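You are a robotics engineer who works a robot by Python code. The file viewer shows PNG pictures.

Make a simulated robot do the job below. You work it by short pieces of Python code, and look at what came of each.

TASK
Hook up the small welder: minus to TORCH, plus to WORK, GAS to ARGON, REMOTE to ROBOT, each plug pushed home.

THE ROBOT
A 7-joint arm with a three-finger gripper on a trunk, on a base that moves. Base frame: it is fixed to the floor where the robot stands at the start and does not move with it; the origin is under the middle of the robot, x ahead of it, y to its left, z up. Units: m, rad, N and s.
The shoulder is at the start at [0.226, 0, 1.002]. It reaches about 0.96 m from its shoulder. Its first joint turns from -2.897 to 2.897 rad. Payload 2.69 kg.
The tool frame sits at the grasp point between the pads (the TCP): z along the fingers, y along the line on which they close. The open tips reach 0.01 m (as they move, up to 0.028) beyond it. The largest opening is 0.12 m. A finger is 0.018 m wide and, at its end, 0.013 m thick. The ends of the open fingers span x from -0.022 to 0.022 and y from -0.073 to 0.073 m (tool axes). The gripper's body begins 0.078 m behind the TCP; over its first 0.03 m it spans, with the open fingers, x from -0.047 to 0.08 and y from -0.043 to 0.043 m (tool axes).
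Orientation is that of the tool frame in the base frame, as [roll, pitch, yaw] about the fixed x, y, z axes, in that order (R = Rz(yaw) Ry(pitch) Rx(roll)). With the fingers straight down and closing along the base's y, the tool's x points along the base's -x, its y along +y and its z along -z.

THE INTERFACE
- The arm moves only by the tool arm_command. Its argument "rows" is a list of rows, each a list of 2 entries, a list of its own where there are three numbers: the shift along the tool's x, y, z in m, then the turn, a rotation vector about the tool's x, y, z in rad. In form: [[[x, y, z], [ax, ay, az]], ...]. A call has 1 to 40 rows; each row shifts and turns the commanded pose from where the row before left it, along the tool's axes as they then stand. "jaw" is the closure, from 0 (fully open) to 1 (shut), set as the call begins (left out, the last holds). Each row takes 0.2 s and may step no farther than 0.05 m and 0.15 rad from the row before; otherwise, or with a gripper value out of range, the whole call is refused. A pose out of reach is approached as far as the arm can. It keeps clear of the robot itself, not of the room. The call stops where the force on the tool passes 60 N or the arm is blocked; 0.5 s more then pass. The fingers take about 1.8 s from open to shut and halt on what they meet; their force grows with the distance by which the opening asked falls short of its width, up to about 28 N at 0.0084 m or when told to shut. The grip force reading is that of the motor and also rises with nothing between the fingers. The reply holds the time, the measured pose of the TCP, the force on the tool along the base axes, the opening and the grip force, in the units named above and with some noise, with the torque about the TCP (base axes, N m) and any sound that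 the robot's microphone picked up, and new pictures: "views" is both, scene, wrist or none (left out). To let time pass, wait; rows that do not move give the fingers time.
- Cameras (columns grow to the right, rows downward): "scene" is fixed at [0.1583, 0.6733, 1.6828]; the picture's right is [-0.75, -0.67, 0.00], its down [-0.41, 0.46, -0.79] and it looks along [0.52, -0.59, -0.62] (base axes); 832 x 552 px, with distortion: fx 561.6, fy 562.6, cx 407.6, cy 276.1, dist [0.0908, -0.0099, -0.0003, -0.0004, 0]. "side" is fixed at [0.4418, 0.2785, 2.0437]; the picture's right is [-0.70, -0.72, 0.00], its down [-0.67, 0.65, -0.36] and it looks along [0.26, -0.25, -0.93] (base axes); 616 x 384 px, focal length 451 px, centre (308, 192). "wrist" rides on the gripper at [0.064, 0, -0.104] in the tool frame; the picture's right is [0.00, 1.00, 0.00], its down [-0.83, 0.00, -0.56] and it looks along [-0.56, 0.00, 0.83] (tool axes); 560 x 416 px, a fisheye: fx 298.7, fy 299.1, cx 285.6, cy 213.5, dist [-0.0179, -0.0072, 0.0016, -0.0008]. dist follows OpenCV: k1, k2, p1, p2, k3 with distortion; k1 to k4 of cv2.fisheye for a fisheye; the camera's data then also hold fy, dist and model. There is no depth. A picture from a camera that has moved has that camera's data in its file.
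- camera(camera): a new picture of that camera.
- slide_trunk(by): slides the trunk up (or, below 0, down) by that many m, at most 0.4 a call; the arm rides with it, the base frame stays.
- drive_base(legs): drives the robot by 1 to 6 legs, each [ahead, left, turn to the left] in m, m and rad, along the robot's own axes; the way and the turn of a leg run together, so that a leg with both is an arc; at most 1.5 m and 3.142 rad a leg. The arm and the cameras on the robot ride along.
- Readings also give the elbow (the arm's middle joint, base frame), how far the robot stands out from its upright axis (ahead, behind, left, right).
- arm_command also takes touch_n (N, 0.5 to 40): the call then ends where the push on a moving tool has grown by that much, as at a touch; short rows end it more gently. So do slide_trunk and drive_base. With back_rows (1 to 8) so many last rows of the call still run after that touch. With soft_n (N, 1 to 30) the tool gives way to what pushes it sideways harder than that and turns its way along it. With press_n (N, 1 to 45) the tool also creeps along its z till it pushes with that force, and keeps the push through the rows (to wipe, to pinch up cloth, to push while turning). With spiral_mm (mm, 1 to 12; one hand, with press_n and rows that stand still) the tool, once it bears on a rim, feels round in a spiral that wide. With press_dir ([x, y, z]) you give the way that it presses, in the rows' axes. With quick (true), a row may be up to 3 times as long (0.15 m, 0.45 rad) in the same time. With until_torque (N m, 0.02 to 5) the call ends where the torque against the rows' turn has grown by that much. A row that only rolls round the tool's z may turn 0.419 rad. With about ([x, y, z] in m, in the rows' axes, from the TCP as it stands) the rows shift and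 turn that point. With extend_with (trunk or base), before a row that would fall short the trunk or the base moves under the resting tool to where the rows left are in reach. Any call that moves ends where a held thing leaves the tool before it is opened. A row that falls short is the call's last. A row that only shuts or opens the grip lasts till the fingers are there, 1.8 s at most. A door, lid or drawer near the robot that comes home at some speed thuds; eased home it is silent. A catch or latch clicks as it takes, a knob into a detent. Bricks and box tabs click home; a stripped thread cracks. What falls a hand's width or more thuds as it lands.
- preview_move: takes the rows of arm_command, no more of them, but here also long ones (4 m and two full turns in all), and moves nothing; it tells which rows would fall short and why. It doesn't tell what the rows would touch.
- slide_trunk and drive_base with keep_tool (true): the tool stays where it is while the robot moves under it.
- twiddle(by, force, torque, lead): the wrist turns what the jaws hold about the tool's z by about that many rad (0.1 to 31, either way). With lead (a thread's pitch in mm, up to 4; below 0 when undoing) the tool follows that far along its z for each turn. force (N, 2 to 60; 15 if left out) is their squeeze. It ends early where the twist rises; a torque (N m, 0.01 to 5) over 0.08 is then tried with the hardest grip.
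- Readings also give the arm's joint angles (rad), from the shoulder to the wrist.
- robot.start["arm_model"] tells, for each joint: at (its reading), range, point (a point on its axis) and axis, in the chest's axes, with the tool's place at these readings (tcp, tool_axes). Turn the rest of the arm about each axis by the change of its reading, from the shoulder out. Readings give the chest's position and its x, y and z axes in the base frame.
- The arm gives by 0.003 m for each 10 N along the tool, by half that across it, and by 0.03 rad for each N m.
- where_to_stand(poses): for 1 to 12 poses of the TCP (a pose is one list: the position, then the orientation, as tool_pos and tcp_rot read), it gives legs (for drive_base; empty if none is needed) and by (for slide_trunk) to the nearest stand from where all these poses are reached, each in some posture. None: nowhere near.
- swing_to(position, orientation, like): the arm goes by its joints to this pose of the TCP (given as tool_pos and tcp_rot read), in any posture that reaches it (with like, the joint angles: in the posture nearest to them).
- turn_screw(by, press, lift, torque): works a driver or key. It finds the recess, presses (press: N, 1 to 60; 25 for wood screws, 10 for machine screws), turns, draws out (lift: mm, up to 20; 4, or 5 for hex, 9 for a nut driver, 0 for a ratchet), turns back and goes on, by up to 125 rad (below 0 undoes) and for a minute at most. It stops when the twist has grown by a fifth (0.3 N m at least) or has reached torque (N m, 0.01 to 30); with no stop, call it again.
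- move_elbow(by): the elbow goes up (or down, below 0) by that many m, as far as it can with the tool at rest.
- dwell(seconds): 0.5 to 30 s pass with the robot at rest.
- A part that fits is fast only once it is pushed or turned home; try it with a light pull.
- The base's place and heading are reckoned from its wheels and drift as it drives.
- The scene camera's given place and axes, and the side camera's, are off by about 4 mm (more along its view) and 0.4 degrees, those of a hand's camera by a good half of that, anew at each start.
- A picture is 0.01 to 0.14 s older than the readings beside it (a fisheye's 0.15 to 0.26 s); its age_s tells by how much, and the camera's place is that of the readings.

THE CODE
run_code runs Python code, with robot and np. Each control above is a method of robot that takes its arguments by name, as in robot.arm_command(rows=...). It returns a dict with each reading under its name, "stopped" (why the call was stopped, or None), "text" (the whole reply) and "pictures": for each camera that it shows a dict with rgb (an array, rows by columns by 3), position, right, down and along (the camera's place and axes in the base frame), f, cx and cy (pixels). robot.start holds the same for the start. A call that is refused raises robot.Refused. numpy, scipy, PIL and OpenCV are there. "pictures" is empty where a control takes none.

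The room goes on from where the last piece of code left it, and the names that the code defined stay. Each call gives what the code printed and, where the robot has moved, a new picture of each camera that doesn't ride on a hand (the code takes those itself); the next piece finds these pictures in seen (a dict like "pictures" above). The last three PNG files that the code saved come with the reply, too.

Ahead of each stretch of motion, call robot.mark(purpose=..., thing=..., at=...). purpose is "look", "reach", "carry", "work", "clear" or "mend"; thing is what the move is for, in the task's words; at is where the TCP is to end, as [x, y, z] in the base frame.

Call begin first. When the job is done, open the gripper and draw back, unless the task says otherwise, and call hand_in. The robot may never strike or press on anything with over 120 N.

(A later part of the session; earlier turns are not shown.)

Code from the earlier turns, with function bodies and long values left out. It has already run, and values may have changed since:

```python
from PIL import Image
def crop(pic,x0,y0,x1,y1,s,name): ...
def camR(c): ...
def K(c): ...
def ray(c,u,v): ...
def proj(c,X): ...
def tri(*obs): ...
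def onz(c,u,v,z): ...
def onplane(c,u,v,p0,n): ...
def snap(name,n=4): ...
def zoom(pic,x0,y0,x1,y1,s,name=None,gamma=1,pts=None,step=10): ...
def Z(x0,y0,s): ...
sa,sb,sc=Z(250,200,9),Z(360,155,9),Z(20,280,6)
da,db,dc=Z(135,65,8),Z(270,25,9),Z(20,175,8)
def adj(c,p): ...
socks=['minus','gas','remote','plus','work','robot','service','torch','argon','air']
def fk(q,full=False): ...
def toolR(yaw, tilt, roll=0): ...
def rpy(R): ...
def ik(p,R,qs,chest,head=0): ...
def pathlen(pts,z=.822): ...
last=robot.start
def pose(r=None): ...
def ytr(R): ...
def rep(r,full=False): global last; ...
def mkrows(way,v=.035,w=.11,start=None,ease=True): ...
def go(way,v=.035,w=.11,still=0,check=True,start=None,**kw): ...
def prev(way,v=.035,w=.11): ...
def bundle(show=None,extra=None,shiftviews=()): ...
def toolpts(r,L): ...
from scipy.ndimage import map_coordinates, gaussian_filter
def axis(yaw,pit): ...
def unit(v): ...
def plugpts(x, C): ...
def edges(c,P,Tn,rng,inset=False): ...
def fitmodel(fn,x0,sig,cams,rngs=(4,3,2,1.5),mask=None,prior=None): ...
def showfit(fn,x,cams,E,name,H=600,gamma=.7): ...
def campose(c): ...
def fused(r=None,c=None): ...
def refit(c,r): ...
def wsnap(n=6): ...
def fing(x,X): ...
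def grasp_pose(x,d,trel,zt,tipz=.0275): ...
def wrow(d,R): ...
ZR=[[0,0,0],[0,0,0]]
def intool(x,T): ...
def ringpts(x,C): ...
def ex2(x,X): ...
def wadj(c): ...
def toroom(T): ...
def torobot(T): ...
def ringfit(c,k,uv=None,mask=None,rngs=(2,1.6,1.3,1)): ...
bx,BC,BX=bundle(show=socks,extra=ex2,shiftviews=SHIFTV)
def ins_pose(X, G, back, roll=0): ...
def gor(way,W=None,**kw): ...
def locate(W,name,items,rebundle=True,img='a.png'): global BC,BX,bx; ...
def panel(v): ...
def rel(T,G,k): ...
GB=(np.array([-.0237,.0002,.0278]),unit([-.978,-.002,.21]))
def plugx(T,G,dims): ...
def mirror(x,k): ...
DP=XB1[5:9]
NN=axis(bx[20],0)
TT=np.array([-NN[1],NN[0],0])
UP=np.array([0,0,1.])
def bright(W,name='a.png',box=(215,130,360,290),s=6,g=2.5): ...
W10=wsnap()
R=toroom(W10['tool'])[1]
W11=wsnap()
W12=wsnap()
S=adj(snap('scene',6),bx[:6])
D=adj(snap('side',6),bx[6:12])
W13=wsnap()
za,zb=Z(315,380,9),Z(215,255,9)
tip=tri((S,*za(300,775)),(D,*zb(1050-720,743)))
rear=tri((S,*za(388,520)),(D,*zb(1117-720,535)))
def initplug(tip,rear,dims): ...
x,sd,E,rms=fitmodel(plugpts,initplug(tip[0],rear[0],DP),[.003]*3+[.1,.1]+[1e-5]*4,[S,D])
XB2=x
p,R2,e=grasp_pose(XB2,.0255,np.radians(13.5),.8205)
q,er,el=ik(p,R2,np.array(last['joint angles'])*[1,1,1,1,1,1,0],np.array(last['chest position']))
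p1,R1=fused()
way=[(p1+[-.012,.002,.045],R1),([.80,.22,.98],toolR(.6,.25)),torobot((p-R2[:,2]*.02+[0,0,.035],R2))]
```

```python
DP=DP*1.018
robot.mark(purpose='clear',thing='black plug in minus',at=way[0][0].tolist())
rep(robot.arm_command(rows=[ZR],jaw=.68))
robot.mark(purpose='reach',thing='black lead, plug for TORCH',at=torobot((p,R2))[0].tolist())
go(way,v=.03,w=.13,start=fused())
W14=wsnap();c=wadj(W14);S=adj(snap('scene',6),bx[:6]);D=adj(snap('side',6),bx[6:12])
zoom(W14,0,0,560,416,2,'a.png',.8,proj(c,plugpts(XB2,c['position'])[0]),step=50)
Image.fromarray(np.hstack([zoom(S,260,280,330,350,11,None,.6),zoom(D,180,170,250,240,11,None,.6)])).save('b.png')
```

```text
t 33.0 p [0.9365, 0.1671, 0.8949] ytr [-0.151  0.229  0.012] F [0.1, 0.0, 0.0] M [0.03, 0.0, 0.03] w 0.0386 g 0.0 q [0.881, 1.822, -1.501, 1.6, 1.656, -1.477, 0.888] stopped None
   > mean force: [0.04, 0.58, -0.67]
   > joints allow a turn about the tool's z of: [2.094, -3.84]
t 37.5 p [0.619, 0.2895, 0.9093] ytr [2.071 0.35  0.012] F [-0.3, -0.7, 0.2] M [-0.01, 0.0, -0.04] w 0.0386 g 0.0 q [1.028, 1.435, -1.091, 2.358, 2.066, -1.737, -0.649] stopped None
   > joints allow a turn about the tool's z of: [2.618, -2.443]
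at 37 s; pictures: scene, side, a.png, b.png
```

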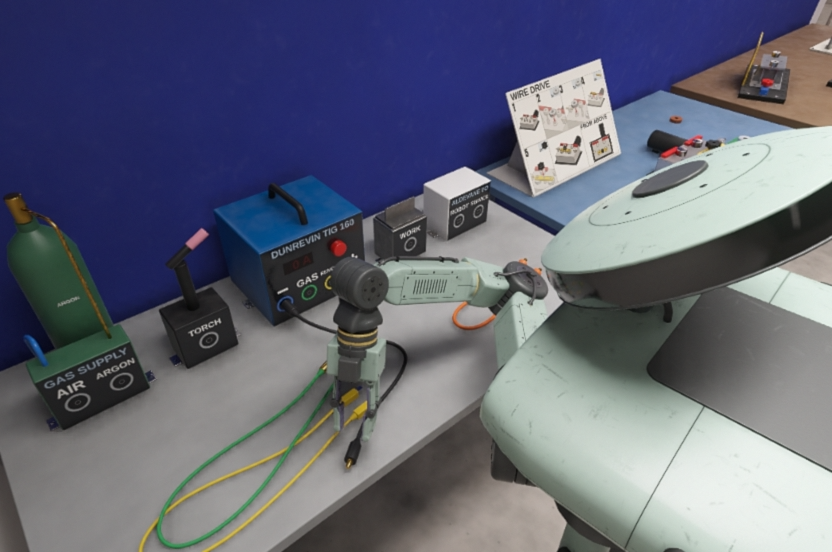

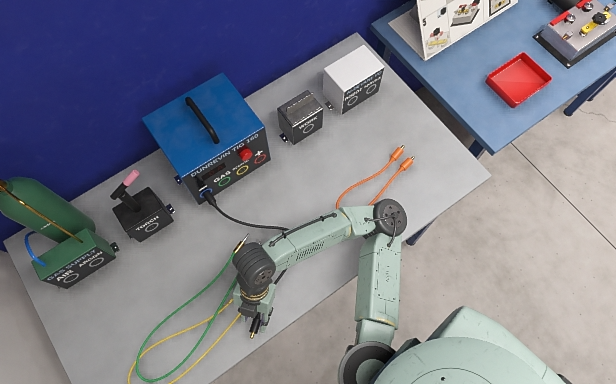

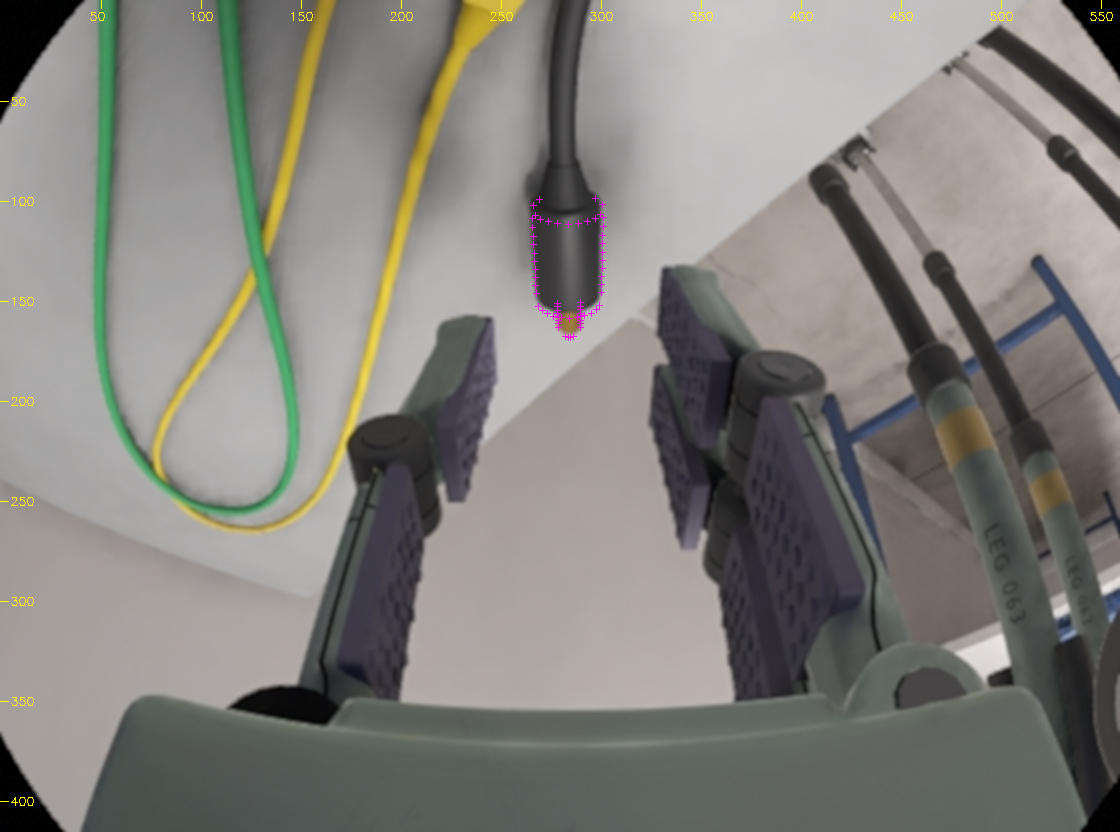

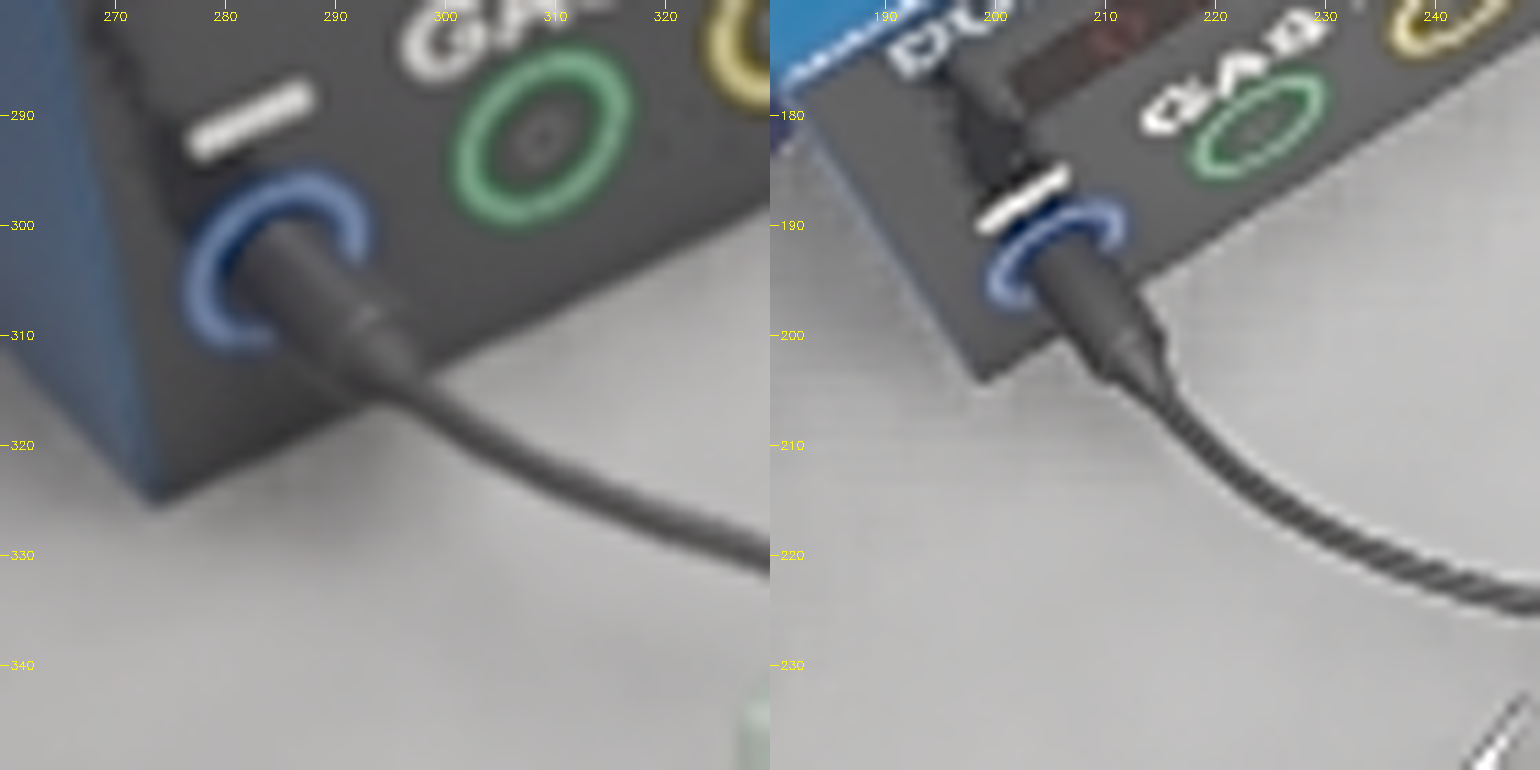

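```python
x,sd,E,rms=fitmodel(plugpts,np.r_[XB2[:5],DP],[.003]*3+[.1,.1]+[1e-5]*4,[c,S,D]);print(x,sd,rms)
xw,sd,E,rms=fitmodel(plugpts,x,[.003,.003,.001,.03,.03]+[1e-5]*4,[c]);print(xw,sd,rms)
def descend(p,R,W,over=0.):
    st=toroom(W['tool']);h=st[0][2]-p[2]
    rows=mkrows([(p+[0,0,min(.024,h*.6)],R),(p+[0,0,.004],R)],v=.005,w=.03,start=st,ease=False)+[wrow([0,0,-.001],R)]*(4+int(over*1000))+[wrow([0,0,.001],R)]
    return rep(robot.arm_command(rows=rows,touch_n=2.5,back_rows=1))
p,R,e=grasp_pose(xw,.026,np.radians(12),.8205);print(p,e)
descend(p,R,W14)
W15=wsnap();c=wadj(W15);print(toroom(W15['tool'])[0])
x3,sd,E,rms=fitmodel(plugpts,xw,[.002]*3+[.05,.05]+[1e-5]*4,[c]);print(x3,rms,intool(x3,toroom(W15['tool'])))
showfit(plugpts,x3,[c],E,'a.png',1000);
```

```text
[0.6039 0.3221 0.8345 2.1064 0.1482 0.0108 0.0344 0.0038 0.0145] [0.0001 0.0001 0.0002 0.0042 0.0067 0.     0.     0.     0.    ] 0.5649915317640072
[0.6036 0.3225 0.8339 2.1088 0.1575 0.0108 0.0344 0.0038 0.0145] [0.0002 0.0004 0.0005 0.0045 0.0076 0.     0.     0.     0.    ] 0.29967864889433493
[0.6215 0.2925 0.8541] 0.025941386245530655
t 41.3 p [0.6226, 0.2875, 0.8547] ytr [ 2.103  0.364 -0.004] F [-0.2, 0.6, 0.5] M [0.01, 0.0, 0.01] w 0.0386 g 0.0 q [1.077, 1.339, -1.225, 2.396, 1.925, -1.71, -0.737] stopped stopped in row 16: the force on the tool changed by as much as was asked; the commanded pose now lies on the row's line, as far along as the tool got
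   > joints allow a turn about the tool's z of: [3.84, -2.269]
   > stopped in row 16: the force on the tool changed by as much as was asked; the commanded pose now lies on the row's line, as far along as the tool got
[0.6225 0.2897 0.8545]
[0.6036 0.3225 0.8345 2.106  0.1649 0.0108 0.0344 0.0038 0.0145] 0.30064836729670547 (array([-0.0283, -0.0005,  0.0322]), array([-0.9803, -0.0027,  0.1976]))
at 41 s; pictures: scene, side, a.png
```

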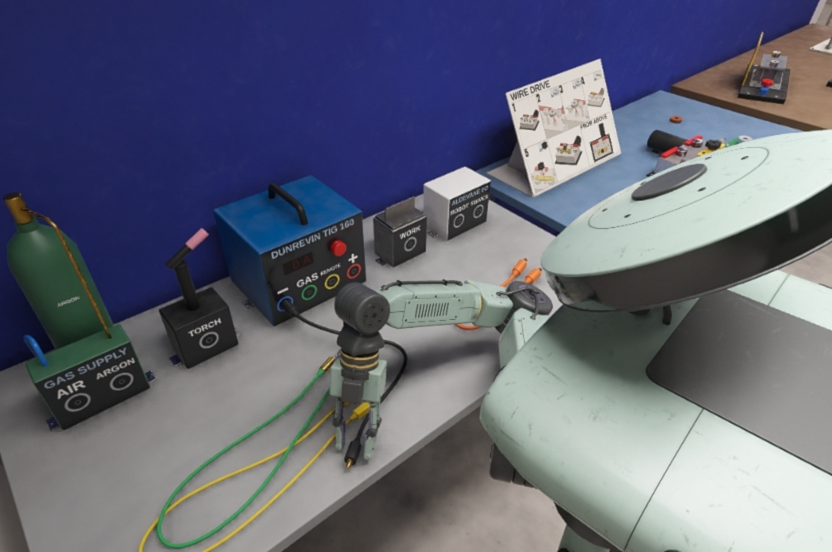

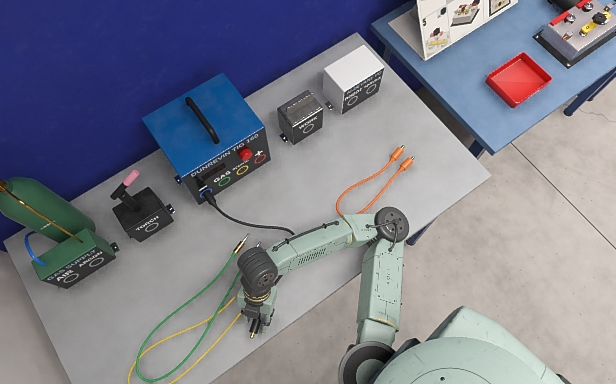

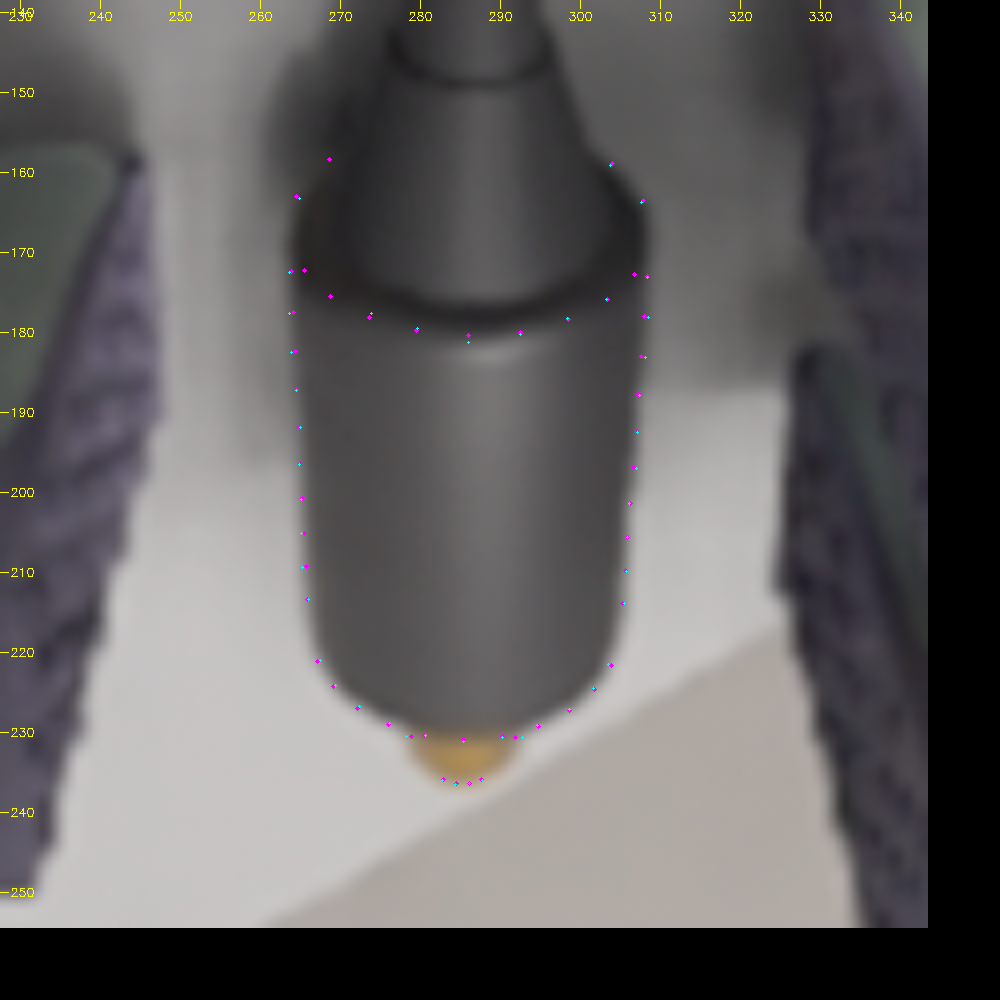

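```python
print('post',panel(tri((BC['S'],*sc(1040,165)),(BC['D'],*dc(935,272)))[0]-BX['torch']),'nozzle',panel(tri((BC['S'],205,232),(BC['D'],136,172.5))[0]-BX['torch']),panel(tri((BC['S'],169,265.5),(BC['D'],112,196.5))[0]-BX['torch']))
T0=toroom(W15['tool']);zt=(T0[0]+T0[1]@[.022,0,.0275])[2];print(zt)
p,R,e=grasp_pose(x3,.026,.10,zt);print(p-T0[0],e)
rep(robot.arm_command(rows=mkrows([(p,R)],v=.005,w=.05,start=T0,ease=False)))
rep(robot.arm_command(rows=[ZR],jaw=1))
W16=wsnap();c=wadj(W16)
x4,sd,E,rms=fitmodel(plugpts,x3,[.0015]*3+[.03,.03]+[1e-5]*4,[c]);G=intool(x4,toroom(W16['tool']));print(x4,rms,G)
showfit(plugpts,x4,[c],E,'a.png',1000);
```

```text
post [0.0387 0.0006 0.0603] nozzle [ 0.0393 -0.0596  0.2122] [0.0411 0.0183 0.1711]
0.8209981168431859
[-0.0027  0.0054 -0.0012] 0.023885192734016552
t 42.1 p [0.6199, 0.2941, 0.8534] ytr [ 2.104  0.265 -0.002] F [-0.2, 0.0, 0.4] M [0.0, 0.0, -0.01] w 0.0386 g 0.0 q [1.021, 1.398, -1.227, 2.426, 1.888, -1.719, -0.661] stopped None
   > joints allow a turn about the tool's z of: [4.014, -2.269]
t 43.1 p [0.6201, 0.2943, 0.8533] ytr [ 2.104  0.265 -0.002] F [-0.8, -0.1, -0.4] M [0.04, 0.02, -0.03] w 0.0215 g 28.0 q [1.021, 1.398, -1.229, 2.426, 1.888, -1.717, -0.663] stopped None
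   > mean force: [-0.12, 0.22, 0.15]
   > joints allow a turn about the tool's z of: [4.014, -2.269]
[0.6045 0.3224 0.8352 2.1093 0.1461 0.0108 0.0344 0.0038 0.0145] 0.4687270056435652 (array([-0.0245,  0.0001,  0.0253]), array([-0.993 ,  0.0004,  0.1185]))
at 43 s; pictures: scene, side, a.png
```

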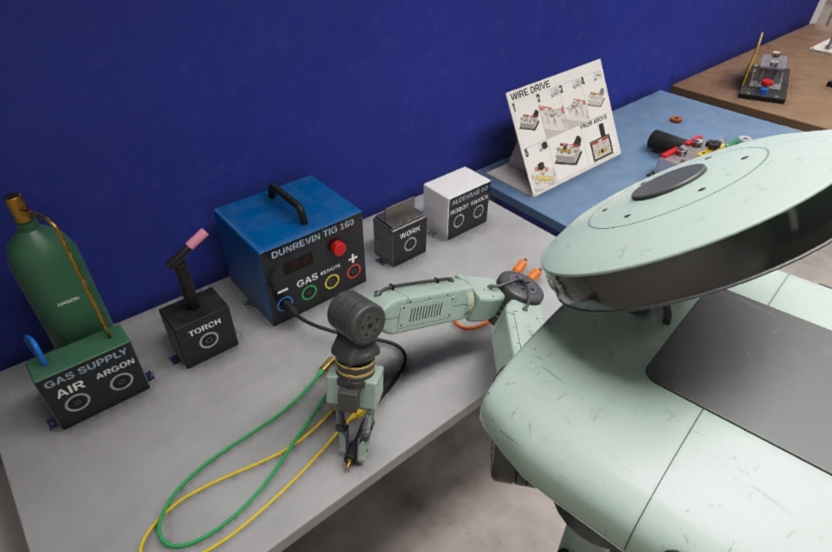

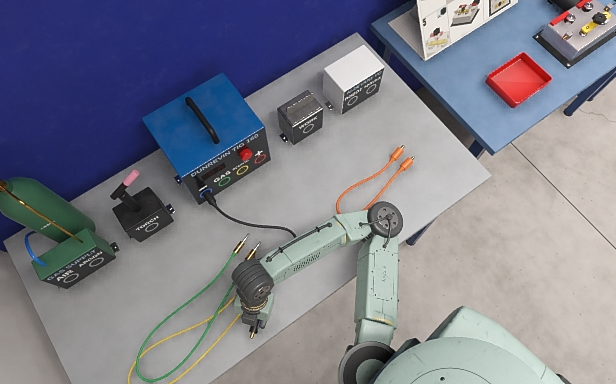

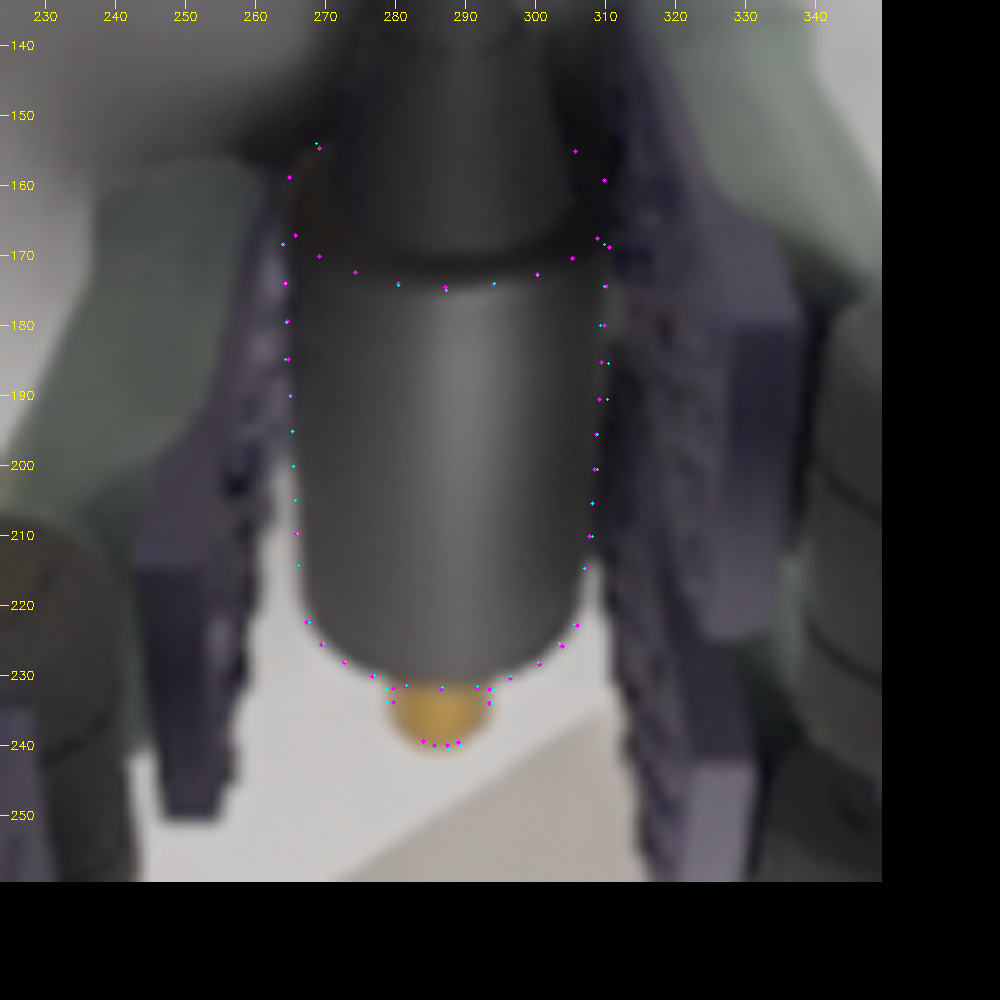

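```python
G=(np.array([-.0253,.0001,.0261]),unit([-.994,0,.108]))
robot.mark(purpose='carry',thing='black lead, plug for TORCH',at=torobot(ins_pose(BX['torch'],G,0))[0].tolist())
p0,R0=toroom(W16['tool']);p,R=ins_pose(BX['torch'],G,.0145+.018)
way=[(p0+[.003,0,.04],R0),([.70,.315,.97],toolR(1.25,.15)),([.85,.35,.96],toolR(.2,.1)),(p,R)]
gor(way,W16,v=.026,w=.11)
W17=wsnap();zoom(W17,0,0,560,416,2,'a.png',.8,proj(wadj(W17),[BX[k] for k in socks]),step=50);
```

```text
t 48.5 p [0.9355, 0.3412, 0.891] ytr [-0.155  0.103  0.001] F [-0.7, -0.4, -0.7] M [0.0, -0.05, 0.06] w 0.0222 g 27.8 q [0.469, 1.861, -1.587, 1.396, 1.768, -1.557, 1.082] stopped None
   > joints allow a turn about the tool's z of: [1.92, -4.014]
at 49 s; pictures: scene, side, a.png
```

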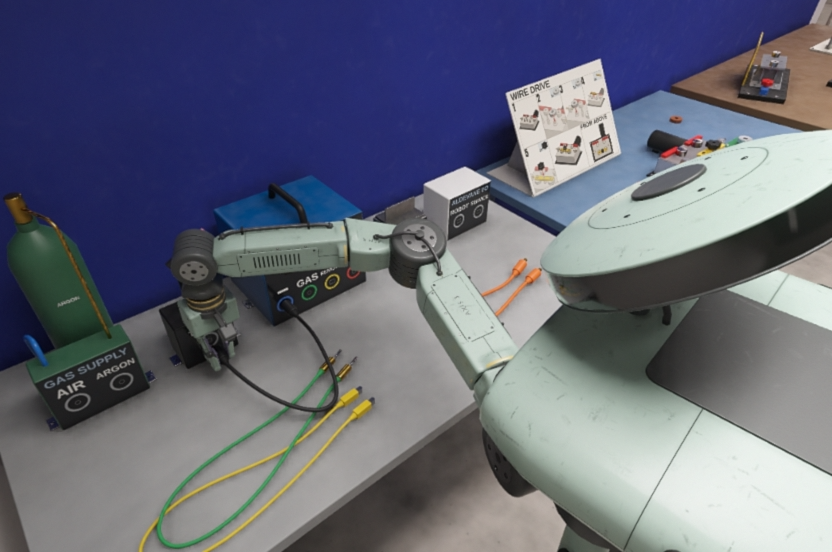

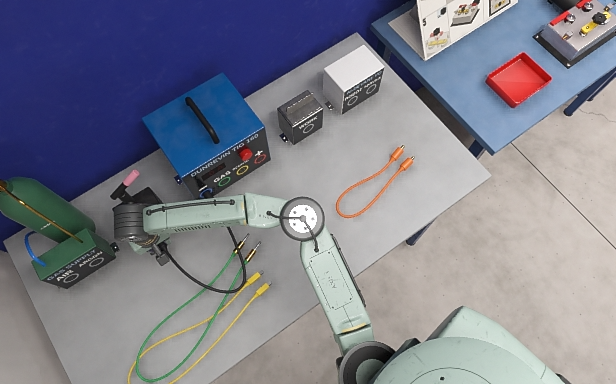

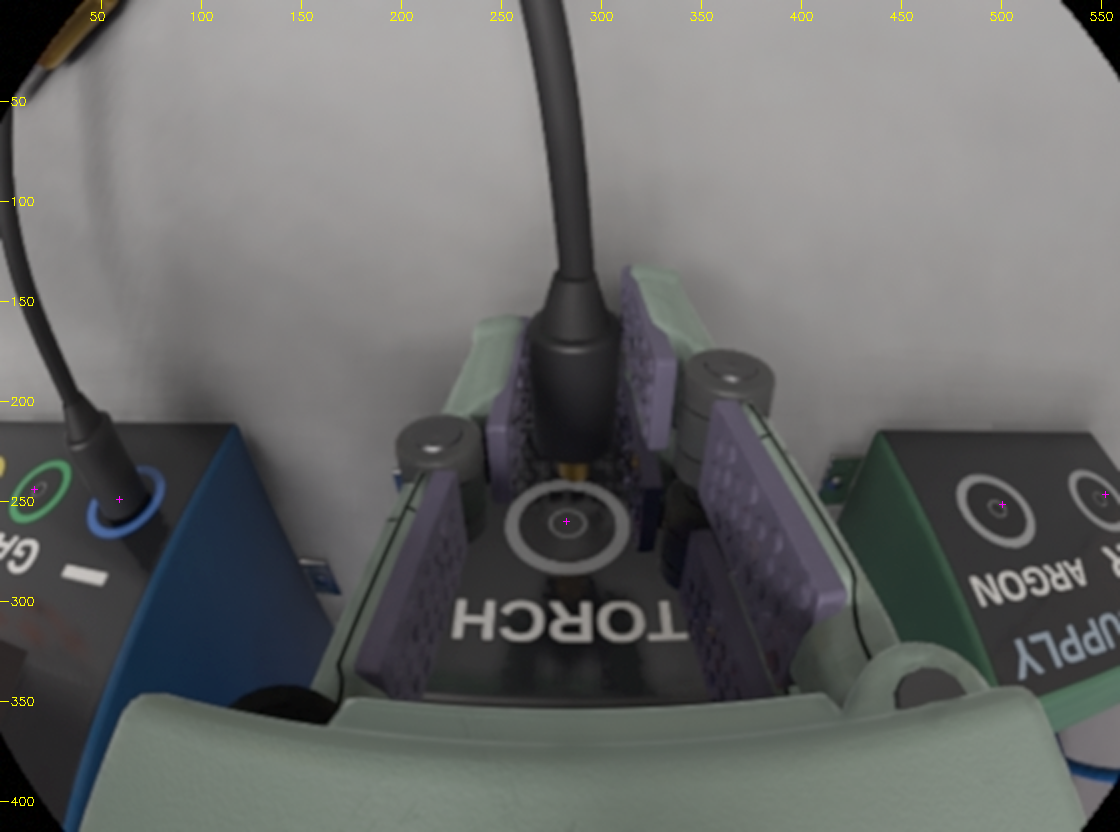

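```python
locate(W17,'W17',[('torch',(283.5,261)),('gas',(20,245.5)),('argon',(498.5,253.5)),('minus',(63,250))],False)
print(rel(W17['room'],G,'torch'))
def mirshow(W,G,k,dims,box=(245,205,330,320),name='b.png',g=2.5):
    x=plugx(W['room'],G,dims);c=W['cam']
    P,_,V=plugpts(x,c['position']);Pm,_,Vm=plugpts(mirror(x,k),c['position'])
    im=np.clip(W['rgb']*float(g),0,255).astype(np.uint8)
    a=zoom(im,*box,9,None,.8,proj(c,np.r_[P[V],Pm[Vm],[BX[k]]]));b=zoom(im,*box,9,None,.8)
    Image.fromarray(np.hstack([a,b])).save(name)
mirshow(W17,G,'torch',DP)
```

```text
torch [0.0003 0.0003 0.001 ] r 0.01674 0.18 [283.1912 261.585 ]
gas [-0.      0.0055  0.0008] r 0.01701 0.12 [ 19.1927 244.7136]
argon [-0.     -0.0038  0.0016] r 0.01677 0.09 [498.0601 254.2015]
minus [0.     0.0039 0.0007] r 0.01698 0.19 [ 61.9908 249.5827]
pnp [-0.0006 -0.0014 -0.0032  0.0004  0.0016 -0.0042] [-0.0763 -0.0443 -0.0266 -0.0412  0.0938 -0.036   0.0461  0.1157]
tool by rings [0.9327 0.3447 0.8931] [-0.1463  0.1026 -0.001 ] by readings [0.9359 0.3447 0.8915] [-0.1505  0.103   0.0004]
(array([-0.0352,  0.0016, -0.0001]), array([ 0.9999,  0.0087, -0.0056]))
at 49 s; pictures: a.png, b.png
```

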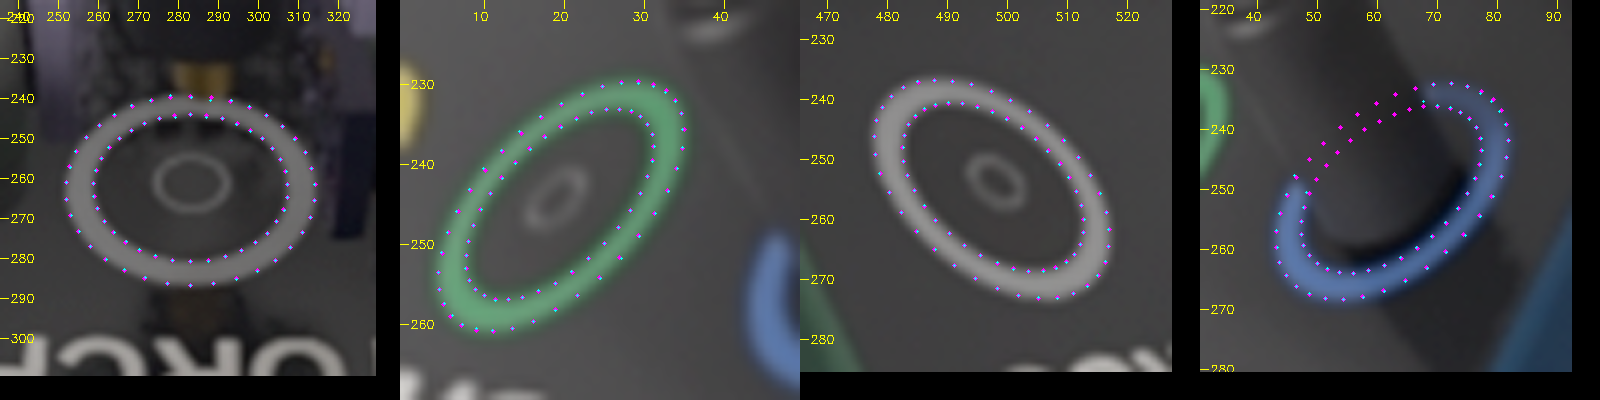

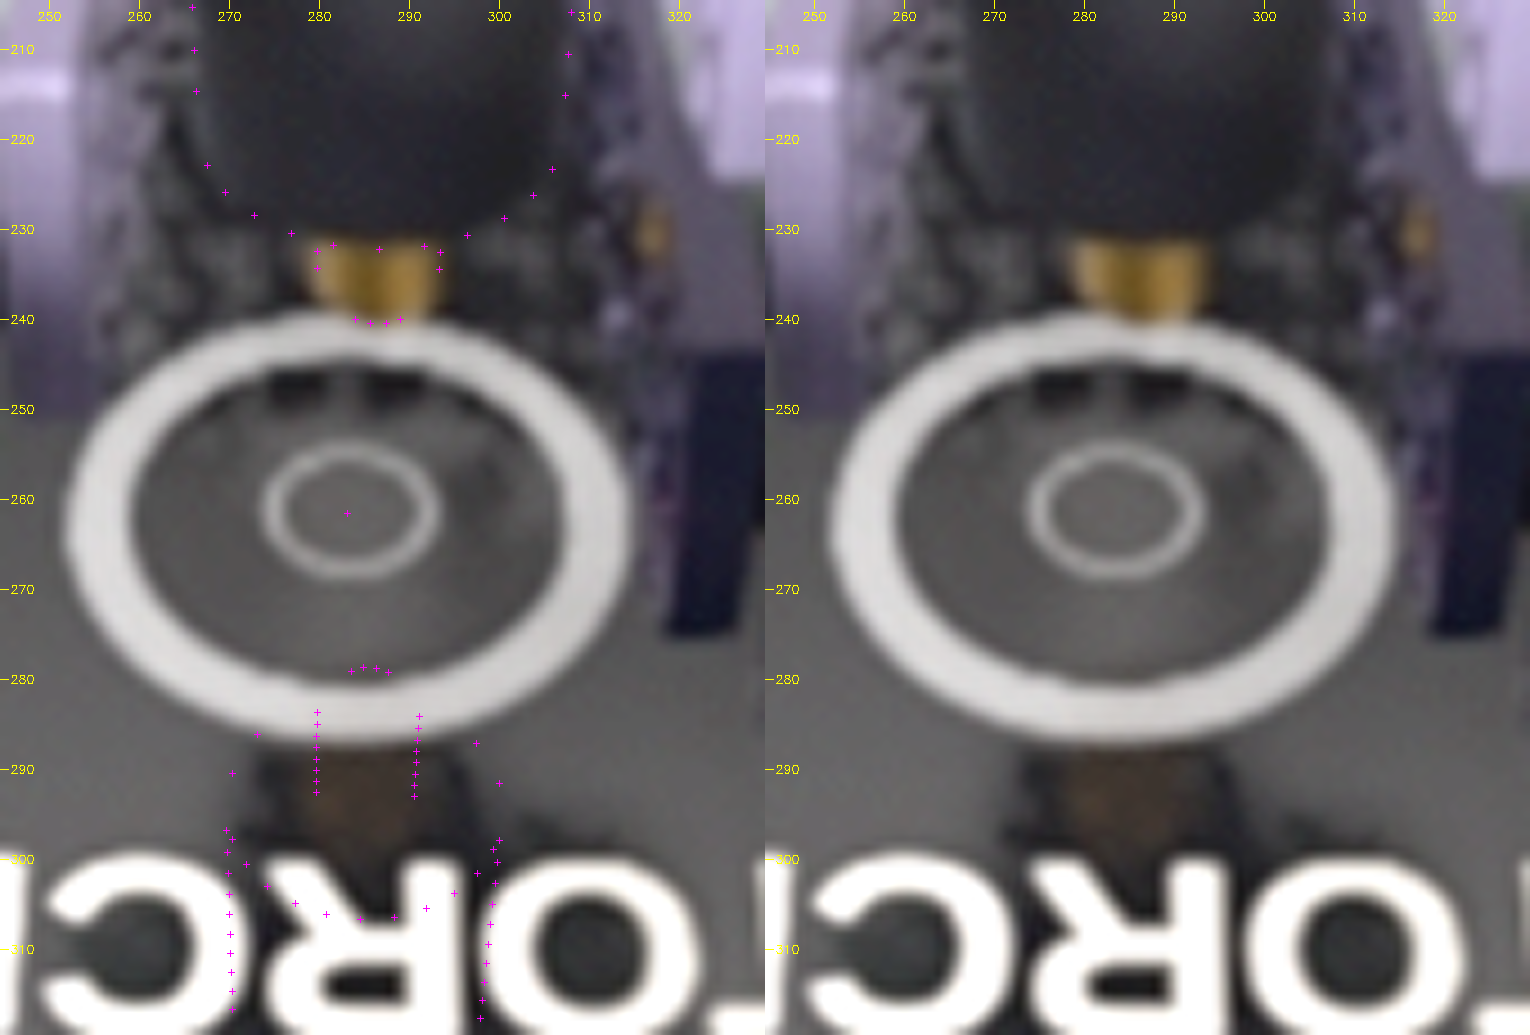

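```python
def enter(k,G,W,lp,tn=9,off=(0,0,0),roll=0,end=.002):
    p,R=ins_pose(BX[k]+np.array(off),G,lp+.0045,roll)
    n=int(round((lp+.0045-end)/.0017))
    rows=mkrows([(p,R)],v=.005,start=W['room'],ease=False)+[wrow(NN*.0017,R)]*n
    return rep(robot.arm_command(rows=rows,touch_n=tn))
def check(k,G,rings,prevW=None):
    W=wsnap()
    if prevW is not None:
        # carry the last ring correction over as the first guess
        c=wadj(W);d=prevW['room'][0]-toroom(prevW['tool'])[0];c['position']=c['position']+d
        items=[(r,proj(c,BX[r])) for r in rings]
    else: items=[(r,None) for r in rings]
    locate(W,'',items,False,None)
    print('REL',rel(W['room'],G,k),'F',panel(np.array(last['ft_force'])));return W
robot.mark(purpose='work',thing='black plug into TORCH',at=torobot(ins_pose(BX['torch'],G,0))[0].tolist())
enter('torch',G,W17,.0145)
W18=check('torch',G,['minus','argon'],W17);bright(W18);
```

```text
t 50.9 p [0.9534, 0.3354, 0.8904] ytr [-0.169  0.101  0.004] F [-2.6, 0.8, -0.7] M [0.01, 0.02, -0.03] w 0.0215 g 27.7 q [0.445, 1.841, -1.588, 1.314, 1.754, -1.567, 1.04] stopped stopped in row 9: the force on the tool changed by as much as was asked; the commanded pose now lies on the row's line, as far along as the tool got
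   > joints allow a turn about the tool's z of: [2.094, -4.014]
   > stopped in row 9: the force on the tool changed by as much as was asked; the commanded pose now lies on the row's line, as far along as the tool got
minus [0.0007 0.005  0.0013] r 0.01749 0.4 [ 54.9125 236.64  ]
argon [-0.0009 -0.0037  0.0014] r 0.0172 0.39 [514.1205 232.8376]
pnp [-0.0005 -0.001  -0.0033  0.0003 -0.0005  0.0003] [-0.0356 -0.0077  0.0262 -0.0021]
tool by rings [0.9513 0.339  0.8922] [-0.1653  0.0995  0.0044] by readings [0.9543 0.3391 0.8903] [-0.1648  0.0999  0.0046]
REL (array([-0.016 , -0.0015, -0.0011]), array([ 0.9999, -0.0104, -0.0087])) F [-2.6923  0.3892 -0.7   ]
at 51 s; pictures: scene, side, a.png
```

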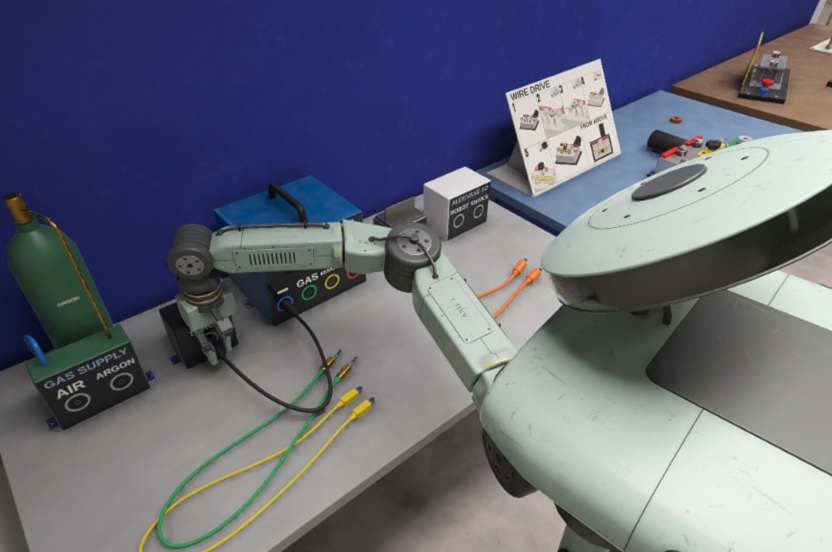

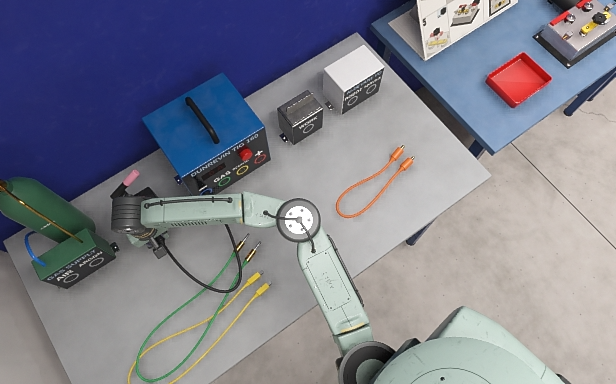

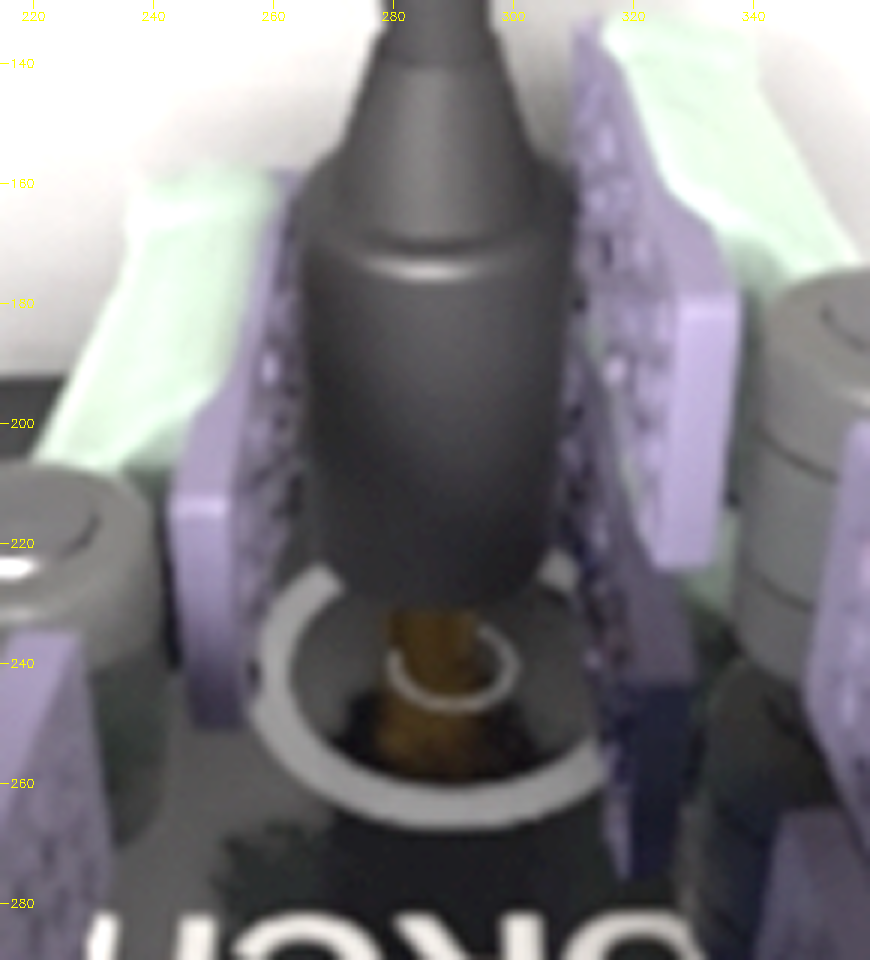

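```python
locate(W18,'',[('torch',(289.7,240.3)),('minus',(54.9,236.6)),('argon',(514.1,232.8))],False)
print(rel(W18['room'],G,'torch'))
def tipoff(W,G,k,lp):
    c=W['cam'];tip=W['room'][0]+W['room'][1]@(G[0]+lp*G[1])
    return panel(onplane(c,*proj(c,tip),BX[k],NN)-BX[k])
off=tipoff(W18,G,'torch',DP[3]);print(off)
def slide_in(W,off,n=9,tn=10):
    R=W['room'][1];d=-off[1]*TT-off[2]*UP
    rows=[wrow(-NN*.001+d*.4,R),wrow(d*.6,R),ZR]+[wrow(NN*.0015,R)]*n
    return rep(robot.arm_command(rows=rows,touch_n=tn))
slide_in(W18,off)
W19=check('torch',G,['minus','argon'],W18);bright(W19,'b.png');
```

```text
torch [0.0003 0.0007 0.0009] r 0.0171 0.26 [289.8865 240.803 ]
minus [0.0007 0.005  0.0008] r 0.01729 0.42 [ 55.2587 236.2281]
argon [-0.0007 -0.0031  0.0011] r 0.01716 0.41 [514.4684 232.5859]
pnp [-0.0006 -0.0009 -0.0033  0.0003 -0.0015 -0.    ] [ 0.0163 -0.2266 -0.0617  0.1407  0.0156  0.142 ]
tool by rings [0.9514 0.3388 0.8922] [-0.1657  0.0996  0.0034] by readings [0.9543 0.3391 0.8903] [-0.1648  0.0999  0.0046]
(array([-0.0159, -0.0017, -0.001 ]), array([ 0.9999, -0.0108, -0.0087]))
[ 0.     -0.0019 -0.0026]
t 54.0 p [0.9621, 0.3355, 0.8939] ytr [-0.163  0.103  0.004] F [-1.0, 0.1, -0.2] M [0.0, -0.04, 0.03] w 0.0215 g 27.7 q [0.424, 1.836, -1.583, 1.271, 1.744, -1.58, 1.012] stopped stopped in row 12: the force on the tool changed by as much as was asked; the commanded pose now lies on the row's line, as far along as the tool got
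   > joints allow a turn about the tool's z of: [2.094, -4.014]
   > stopped in row 12: the force on the tool changed by as much as was asked; the commanded pose now lies on the row's line, as far along as the tool got
minus [0.0007 0.0052 0.0007] r 0.01734 0.36 [ 50.1529 223.2323]
argon [-0.0009 -0.0034  0.0008] r 0.01725 0.41 [514.7547 221.4617]
pnp [-0.0007 -0.0005 -0.0036  0.0001 -0.0007  0.0003] [-0.0397 -0.0057  0.0254  0.0015]
tool by rings [0.9602 0.3391 0.8957] [-0.1598  0.1022  0.0041] by readings [0.9629 0.3396 0.8933] [-0.1591  0.1024  0.0045]
REL (array([-0.0072,  0.0002,  0.0025]), array([ 1.    , -0.0049, -0.006 ])) F [-1.0035 -0.0555 -0.2   ]
at 54 s; pictures: scene, side, a.png, b.png
```

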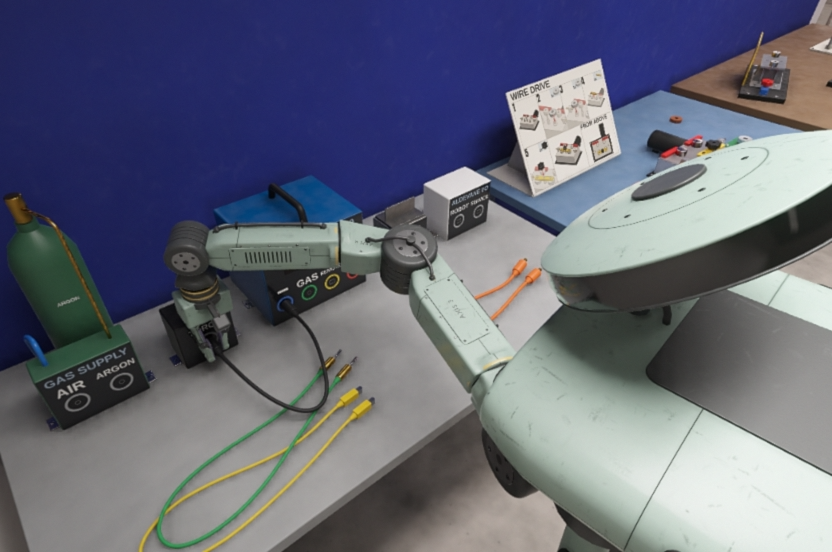

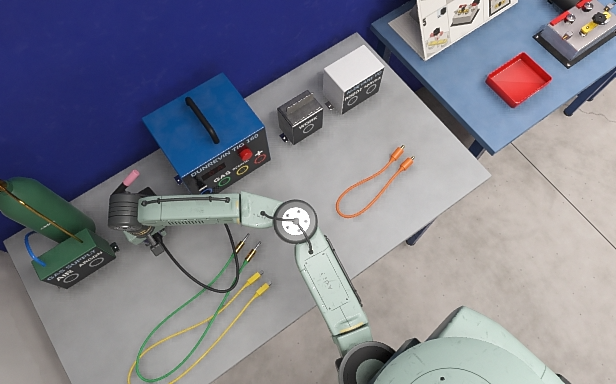

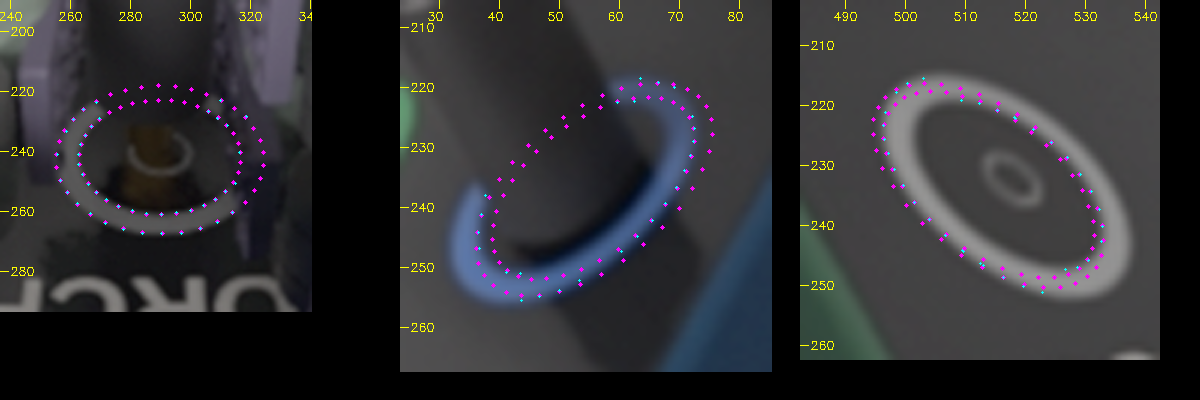

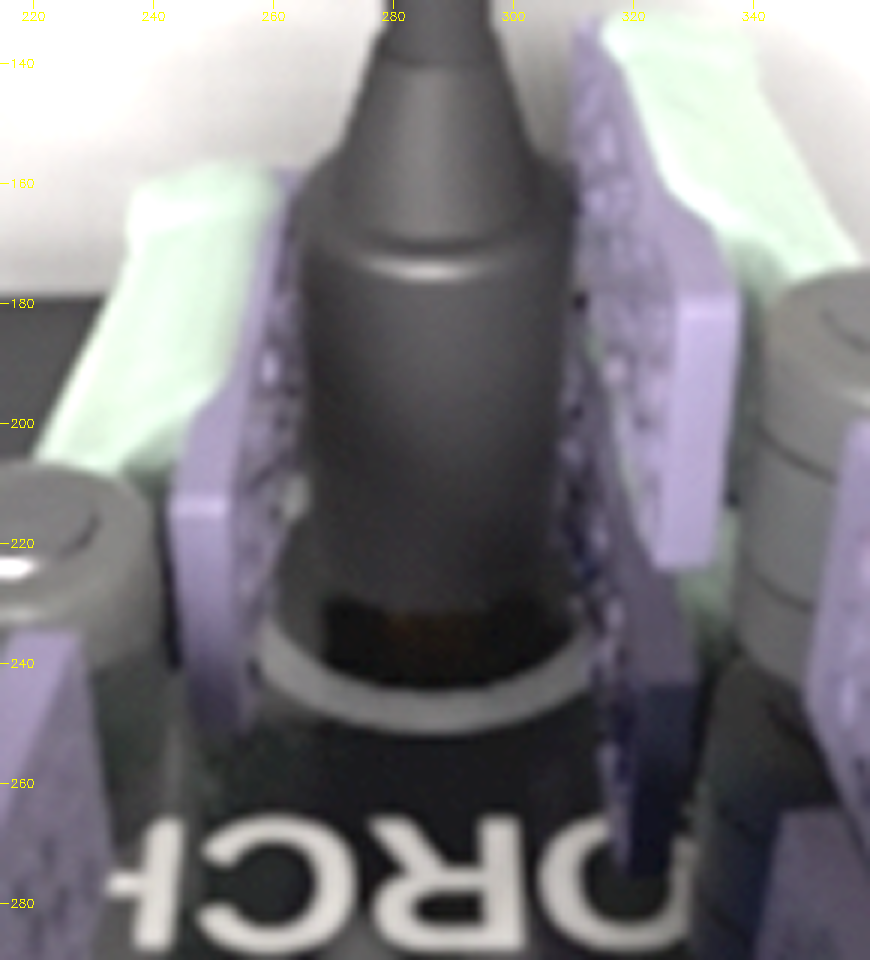

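```python
def ringfit(c,k,uv=None,mask=None,rngs=(2,1.6,1.3,1)):
    n=axis(bx[20],0)
    uv=np.array(proj(c,BX[k]) if uv is None else uv,float)
    g=c['rgb'].max(2).astype(float);best=None
    X=onplane(c,*uv,BX[k],n)
    A,B,C=[proj(c,ringpts(np.r_[X,bx[20],r,0],None)[0][:36]) for r in(.0171,.012,.0222)]
    for du in np.arange(-8,8.1,1):
        for dv in np.arange(-8,8.1,1):
            I=[map_coordinates(g,[Q[:,1]+dv,Q[:,0]+du],order=1,mode='nearest') for Q in(A,B,C)]
            s=np.clip(I[0]-np.maximum(I[1],I[2]),0,60).sum()
            if best is None or s>best[0]: best=(s,du,dv)
    X=onplane(c,uv[0]+best[1],uv[1]+best[2],BX[k],n)
    return fitmodel(ringpts,np.r_[X,bx[20],.0171,.0022],[.003,.003,.003,1e-4,.003,.0005],[c],rngs=rngs,mask=mask)
locate(W18,'',[('torch',None),('minus',None),('argon',None)],False);print(rel(W18['room'],G,'torch'))
locate(W19,'',[('torch',None),('minus',None),('argon',None)],False,None);print(rel(W19['room'],G,'torch'))
R=W19['room'][1]
rep(robot.arm_command(rows=[wrow(NN*.001,R)]*11+[ZR],touch_n=24))
W20=check('torch',G,['minus','argon']);bright(W20,'b.png');
```

```text
torch [-0.0004  0.0008  0.0017] r 0.0171 0.26 [289.8874 240.803 ]
minus [-0.      0.0015  0.0012] r 0.01715 0.18 [ 51.803  236.2515]
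argon [0.     0.0004 0.0012] r 0.01704 0.08 [517.5516 232.694 ]
pnp [-0.0006 -0.0007  0.0005  0.0003 -0.0007 -0.0003] [ 0.0013 -0.0504 -0.0051  0.0328 -0.01    0.0246]
tool by rings [0.954  0.3384 0.8895] [-0.165   0.0995  0.0038] by readings [0.9543 0.3391 0.8903] [-0.1648  0.0999  0.0046]
(array([-0.0132, -0.0017, -0.0038]), array([ 0.9999, -0.01  , -0.0087]))
torch [-0.0002  0.0005  0.0014] r 0.01692 0.45 [285.6827 225.6926]
minus [-0.      0.0017  0.0012] r 0.01716 0.17 [ 46.7024 223.3995]
argon [0.0002 0.001  0.0006] r 0.01706 0.09 [518.3081 221.4836]
pnp [-0.     -0.0005  0.0004  0.0002 -0.0029  0.0007] [ 0.0496 -0.2419 -0.0543  0.1461 -0.0541  0.1642]
tool by rings [0.9627 0.3392 0.8926] [-0.1614  0.1022  0.0027] by readings [0.9629 0.3396 0.8933] [-0.1591  0.1024  0.0045]
(array([-0.0047,  0.0006, -0.0006]), array([ 1.    , -0.0065, -0.0061]))
t 56.6 p [0.9668, 0.3349, 0.8926] ytr [-0.168  0.09  -0.004] F [-17.0, 0.4, -2.5] M [0.02, 0.37, -0.02] w 0.0215 g 28.3 q [0.401, 1.829, -1.588, 1.222, 1.742, -1.597, 0.988] stopped None
   > joints allow a turn about the tool's z of: [2.094, -3.84]
   > heard: snap
minus [-0.0003  0.0009  0.    ] r 0.01712 0.19 [ 44.6745 217.0143]
argon [ 0.0001  0.0002 -0.0004] r 0.01704 0.1 [522.0843 217.0281]
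pnp [-0.0001  0.0002 -0.0003 -0.0001 -0.0001 -0.0003] [-0.0037  0.0055  0.0009 -0.0027]
tool by rings [0.9681 0.3383 0.893 ] [-0.1616  0.0899 -0.0041] by readings [0.968  0.3385 0.8926] [-0.1618  0.0898 -0.0037]
REL (array([ 0.0004,  0.0004, -0.0005]), array([ 0.9998, -0.0068, -0.0183])) F [-16.8581  -2.228   -2.5   ]
at 57 s; pictures: scene, side, a.png, b.png
```

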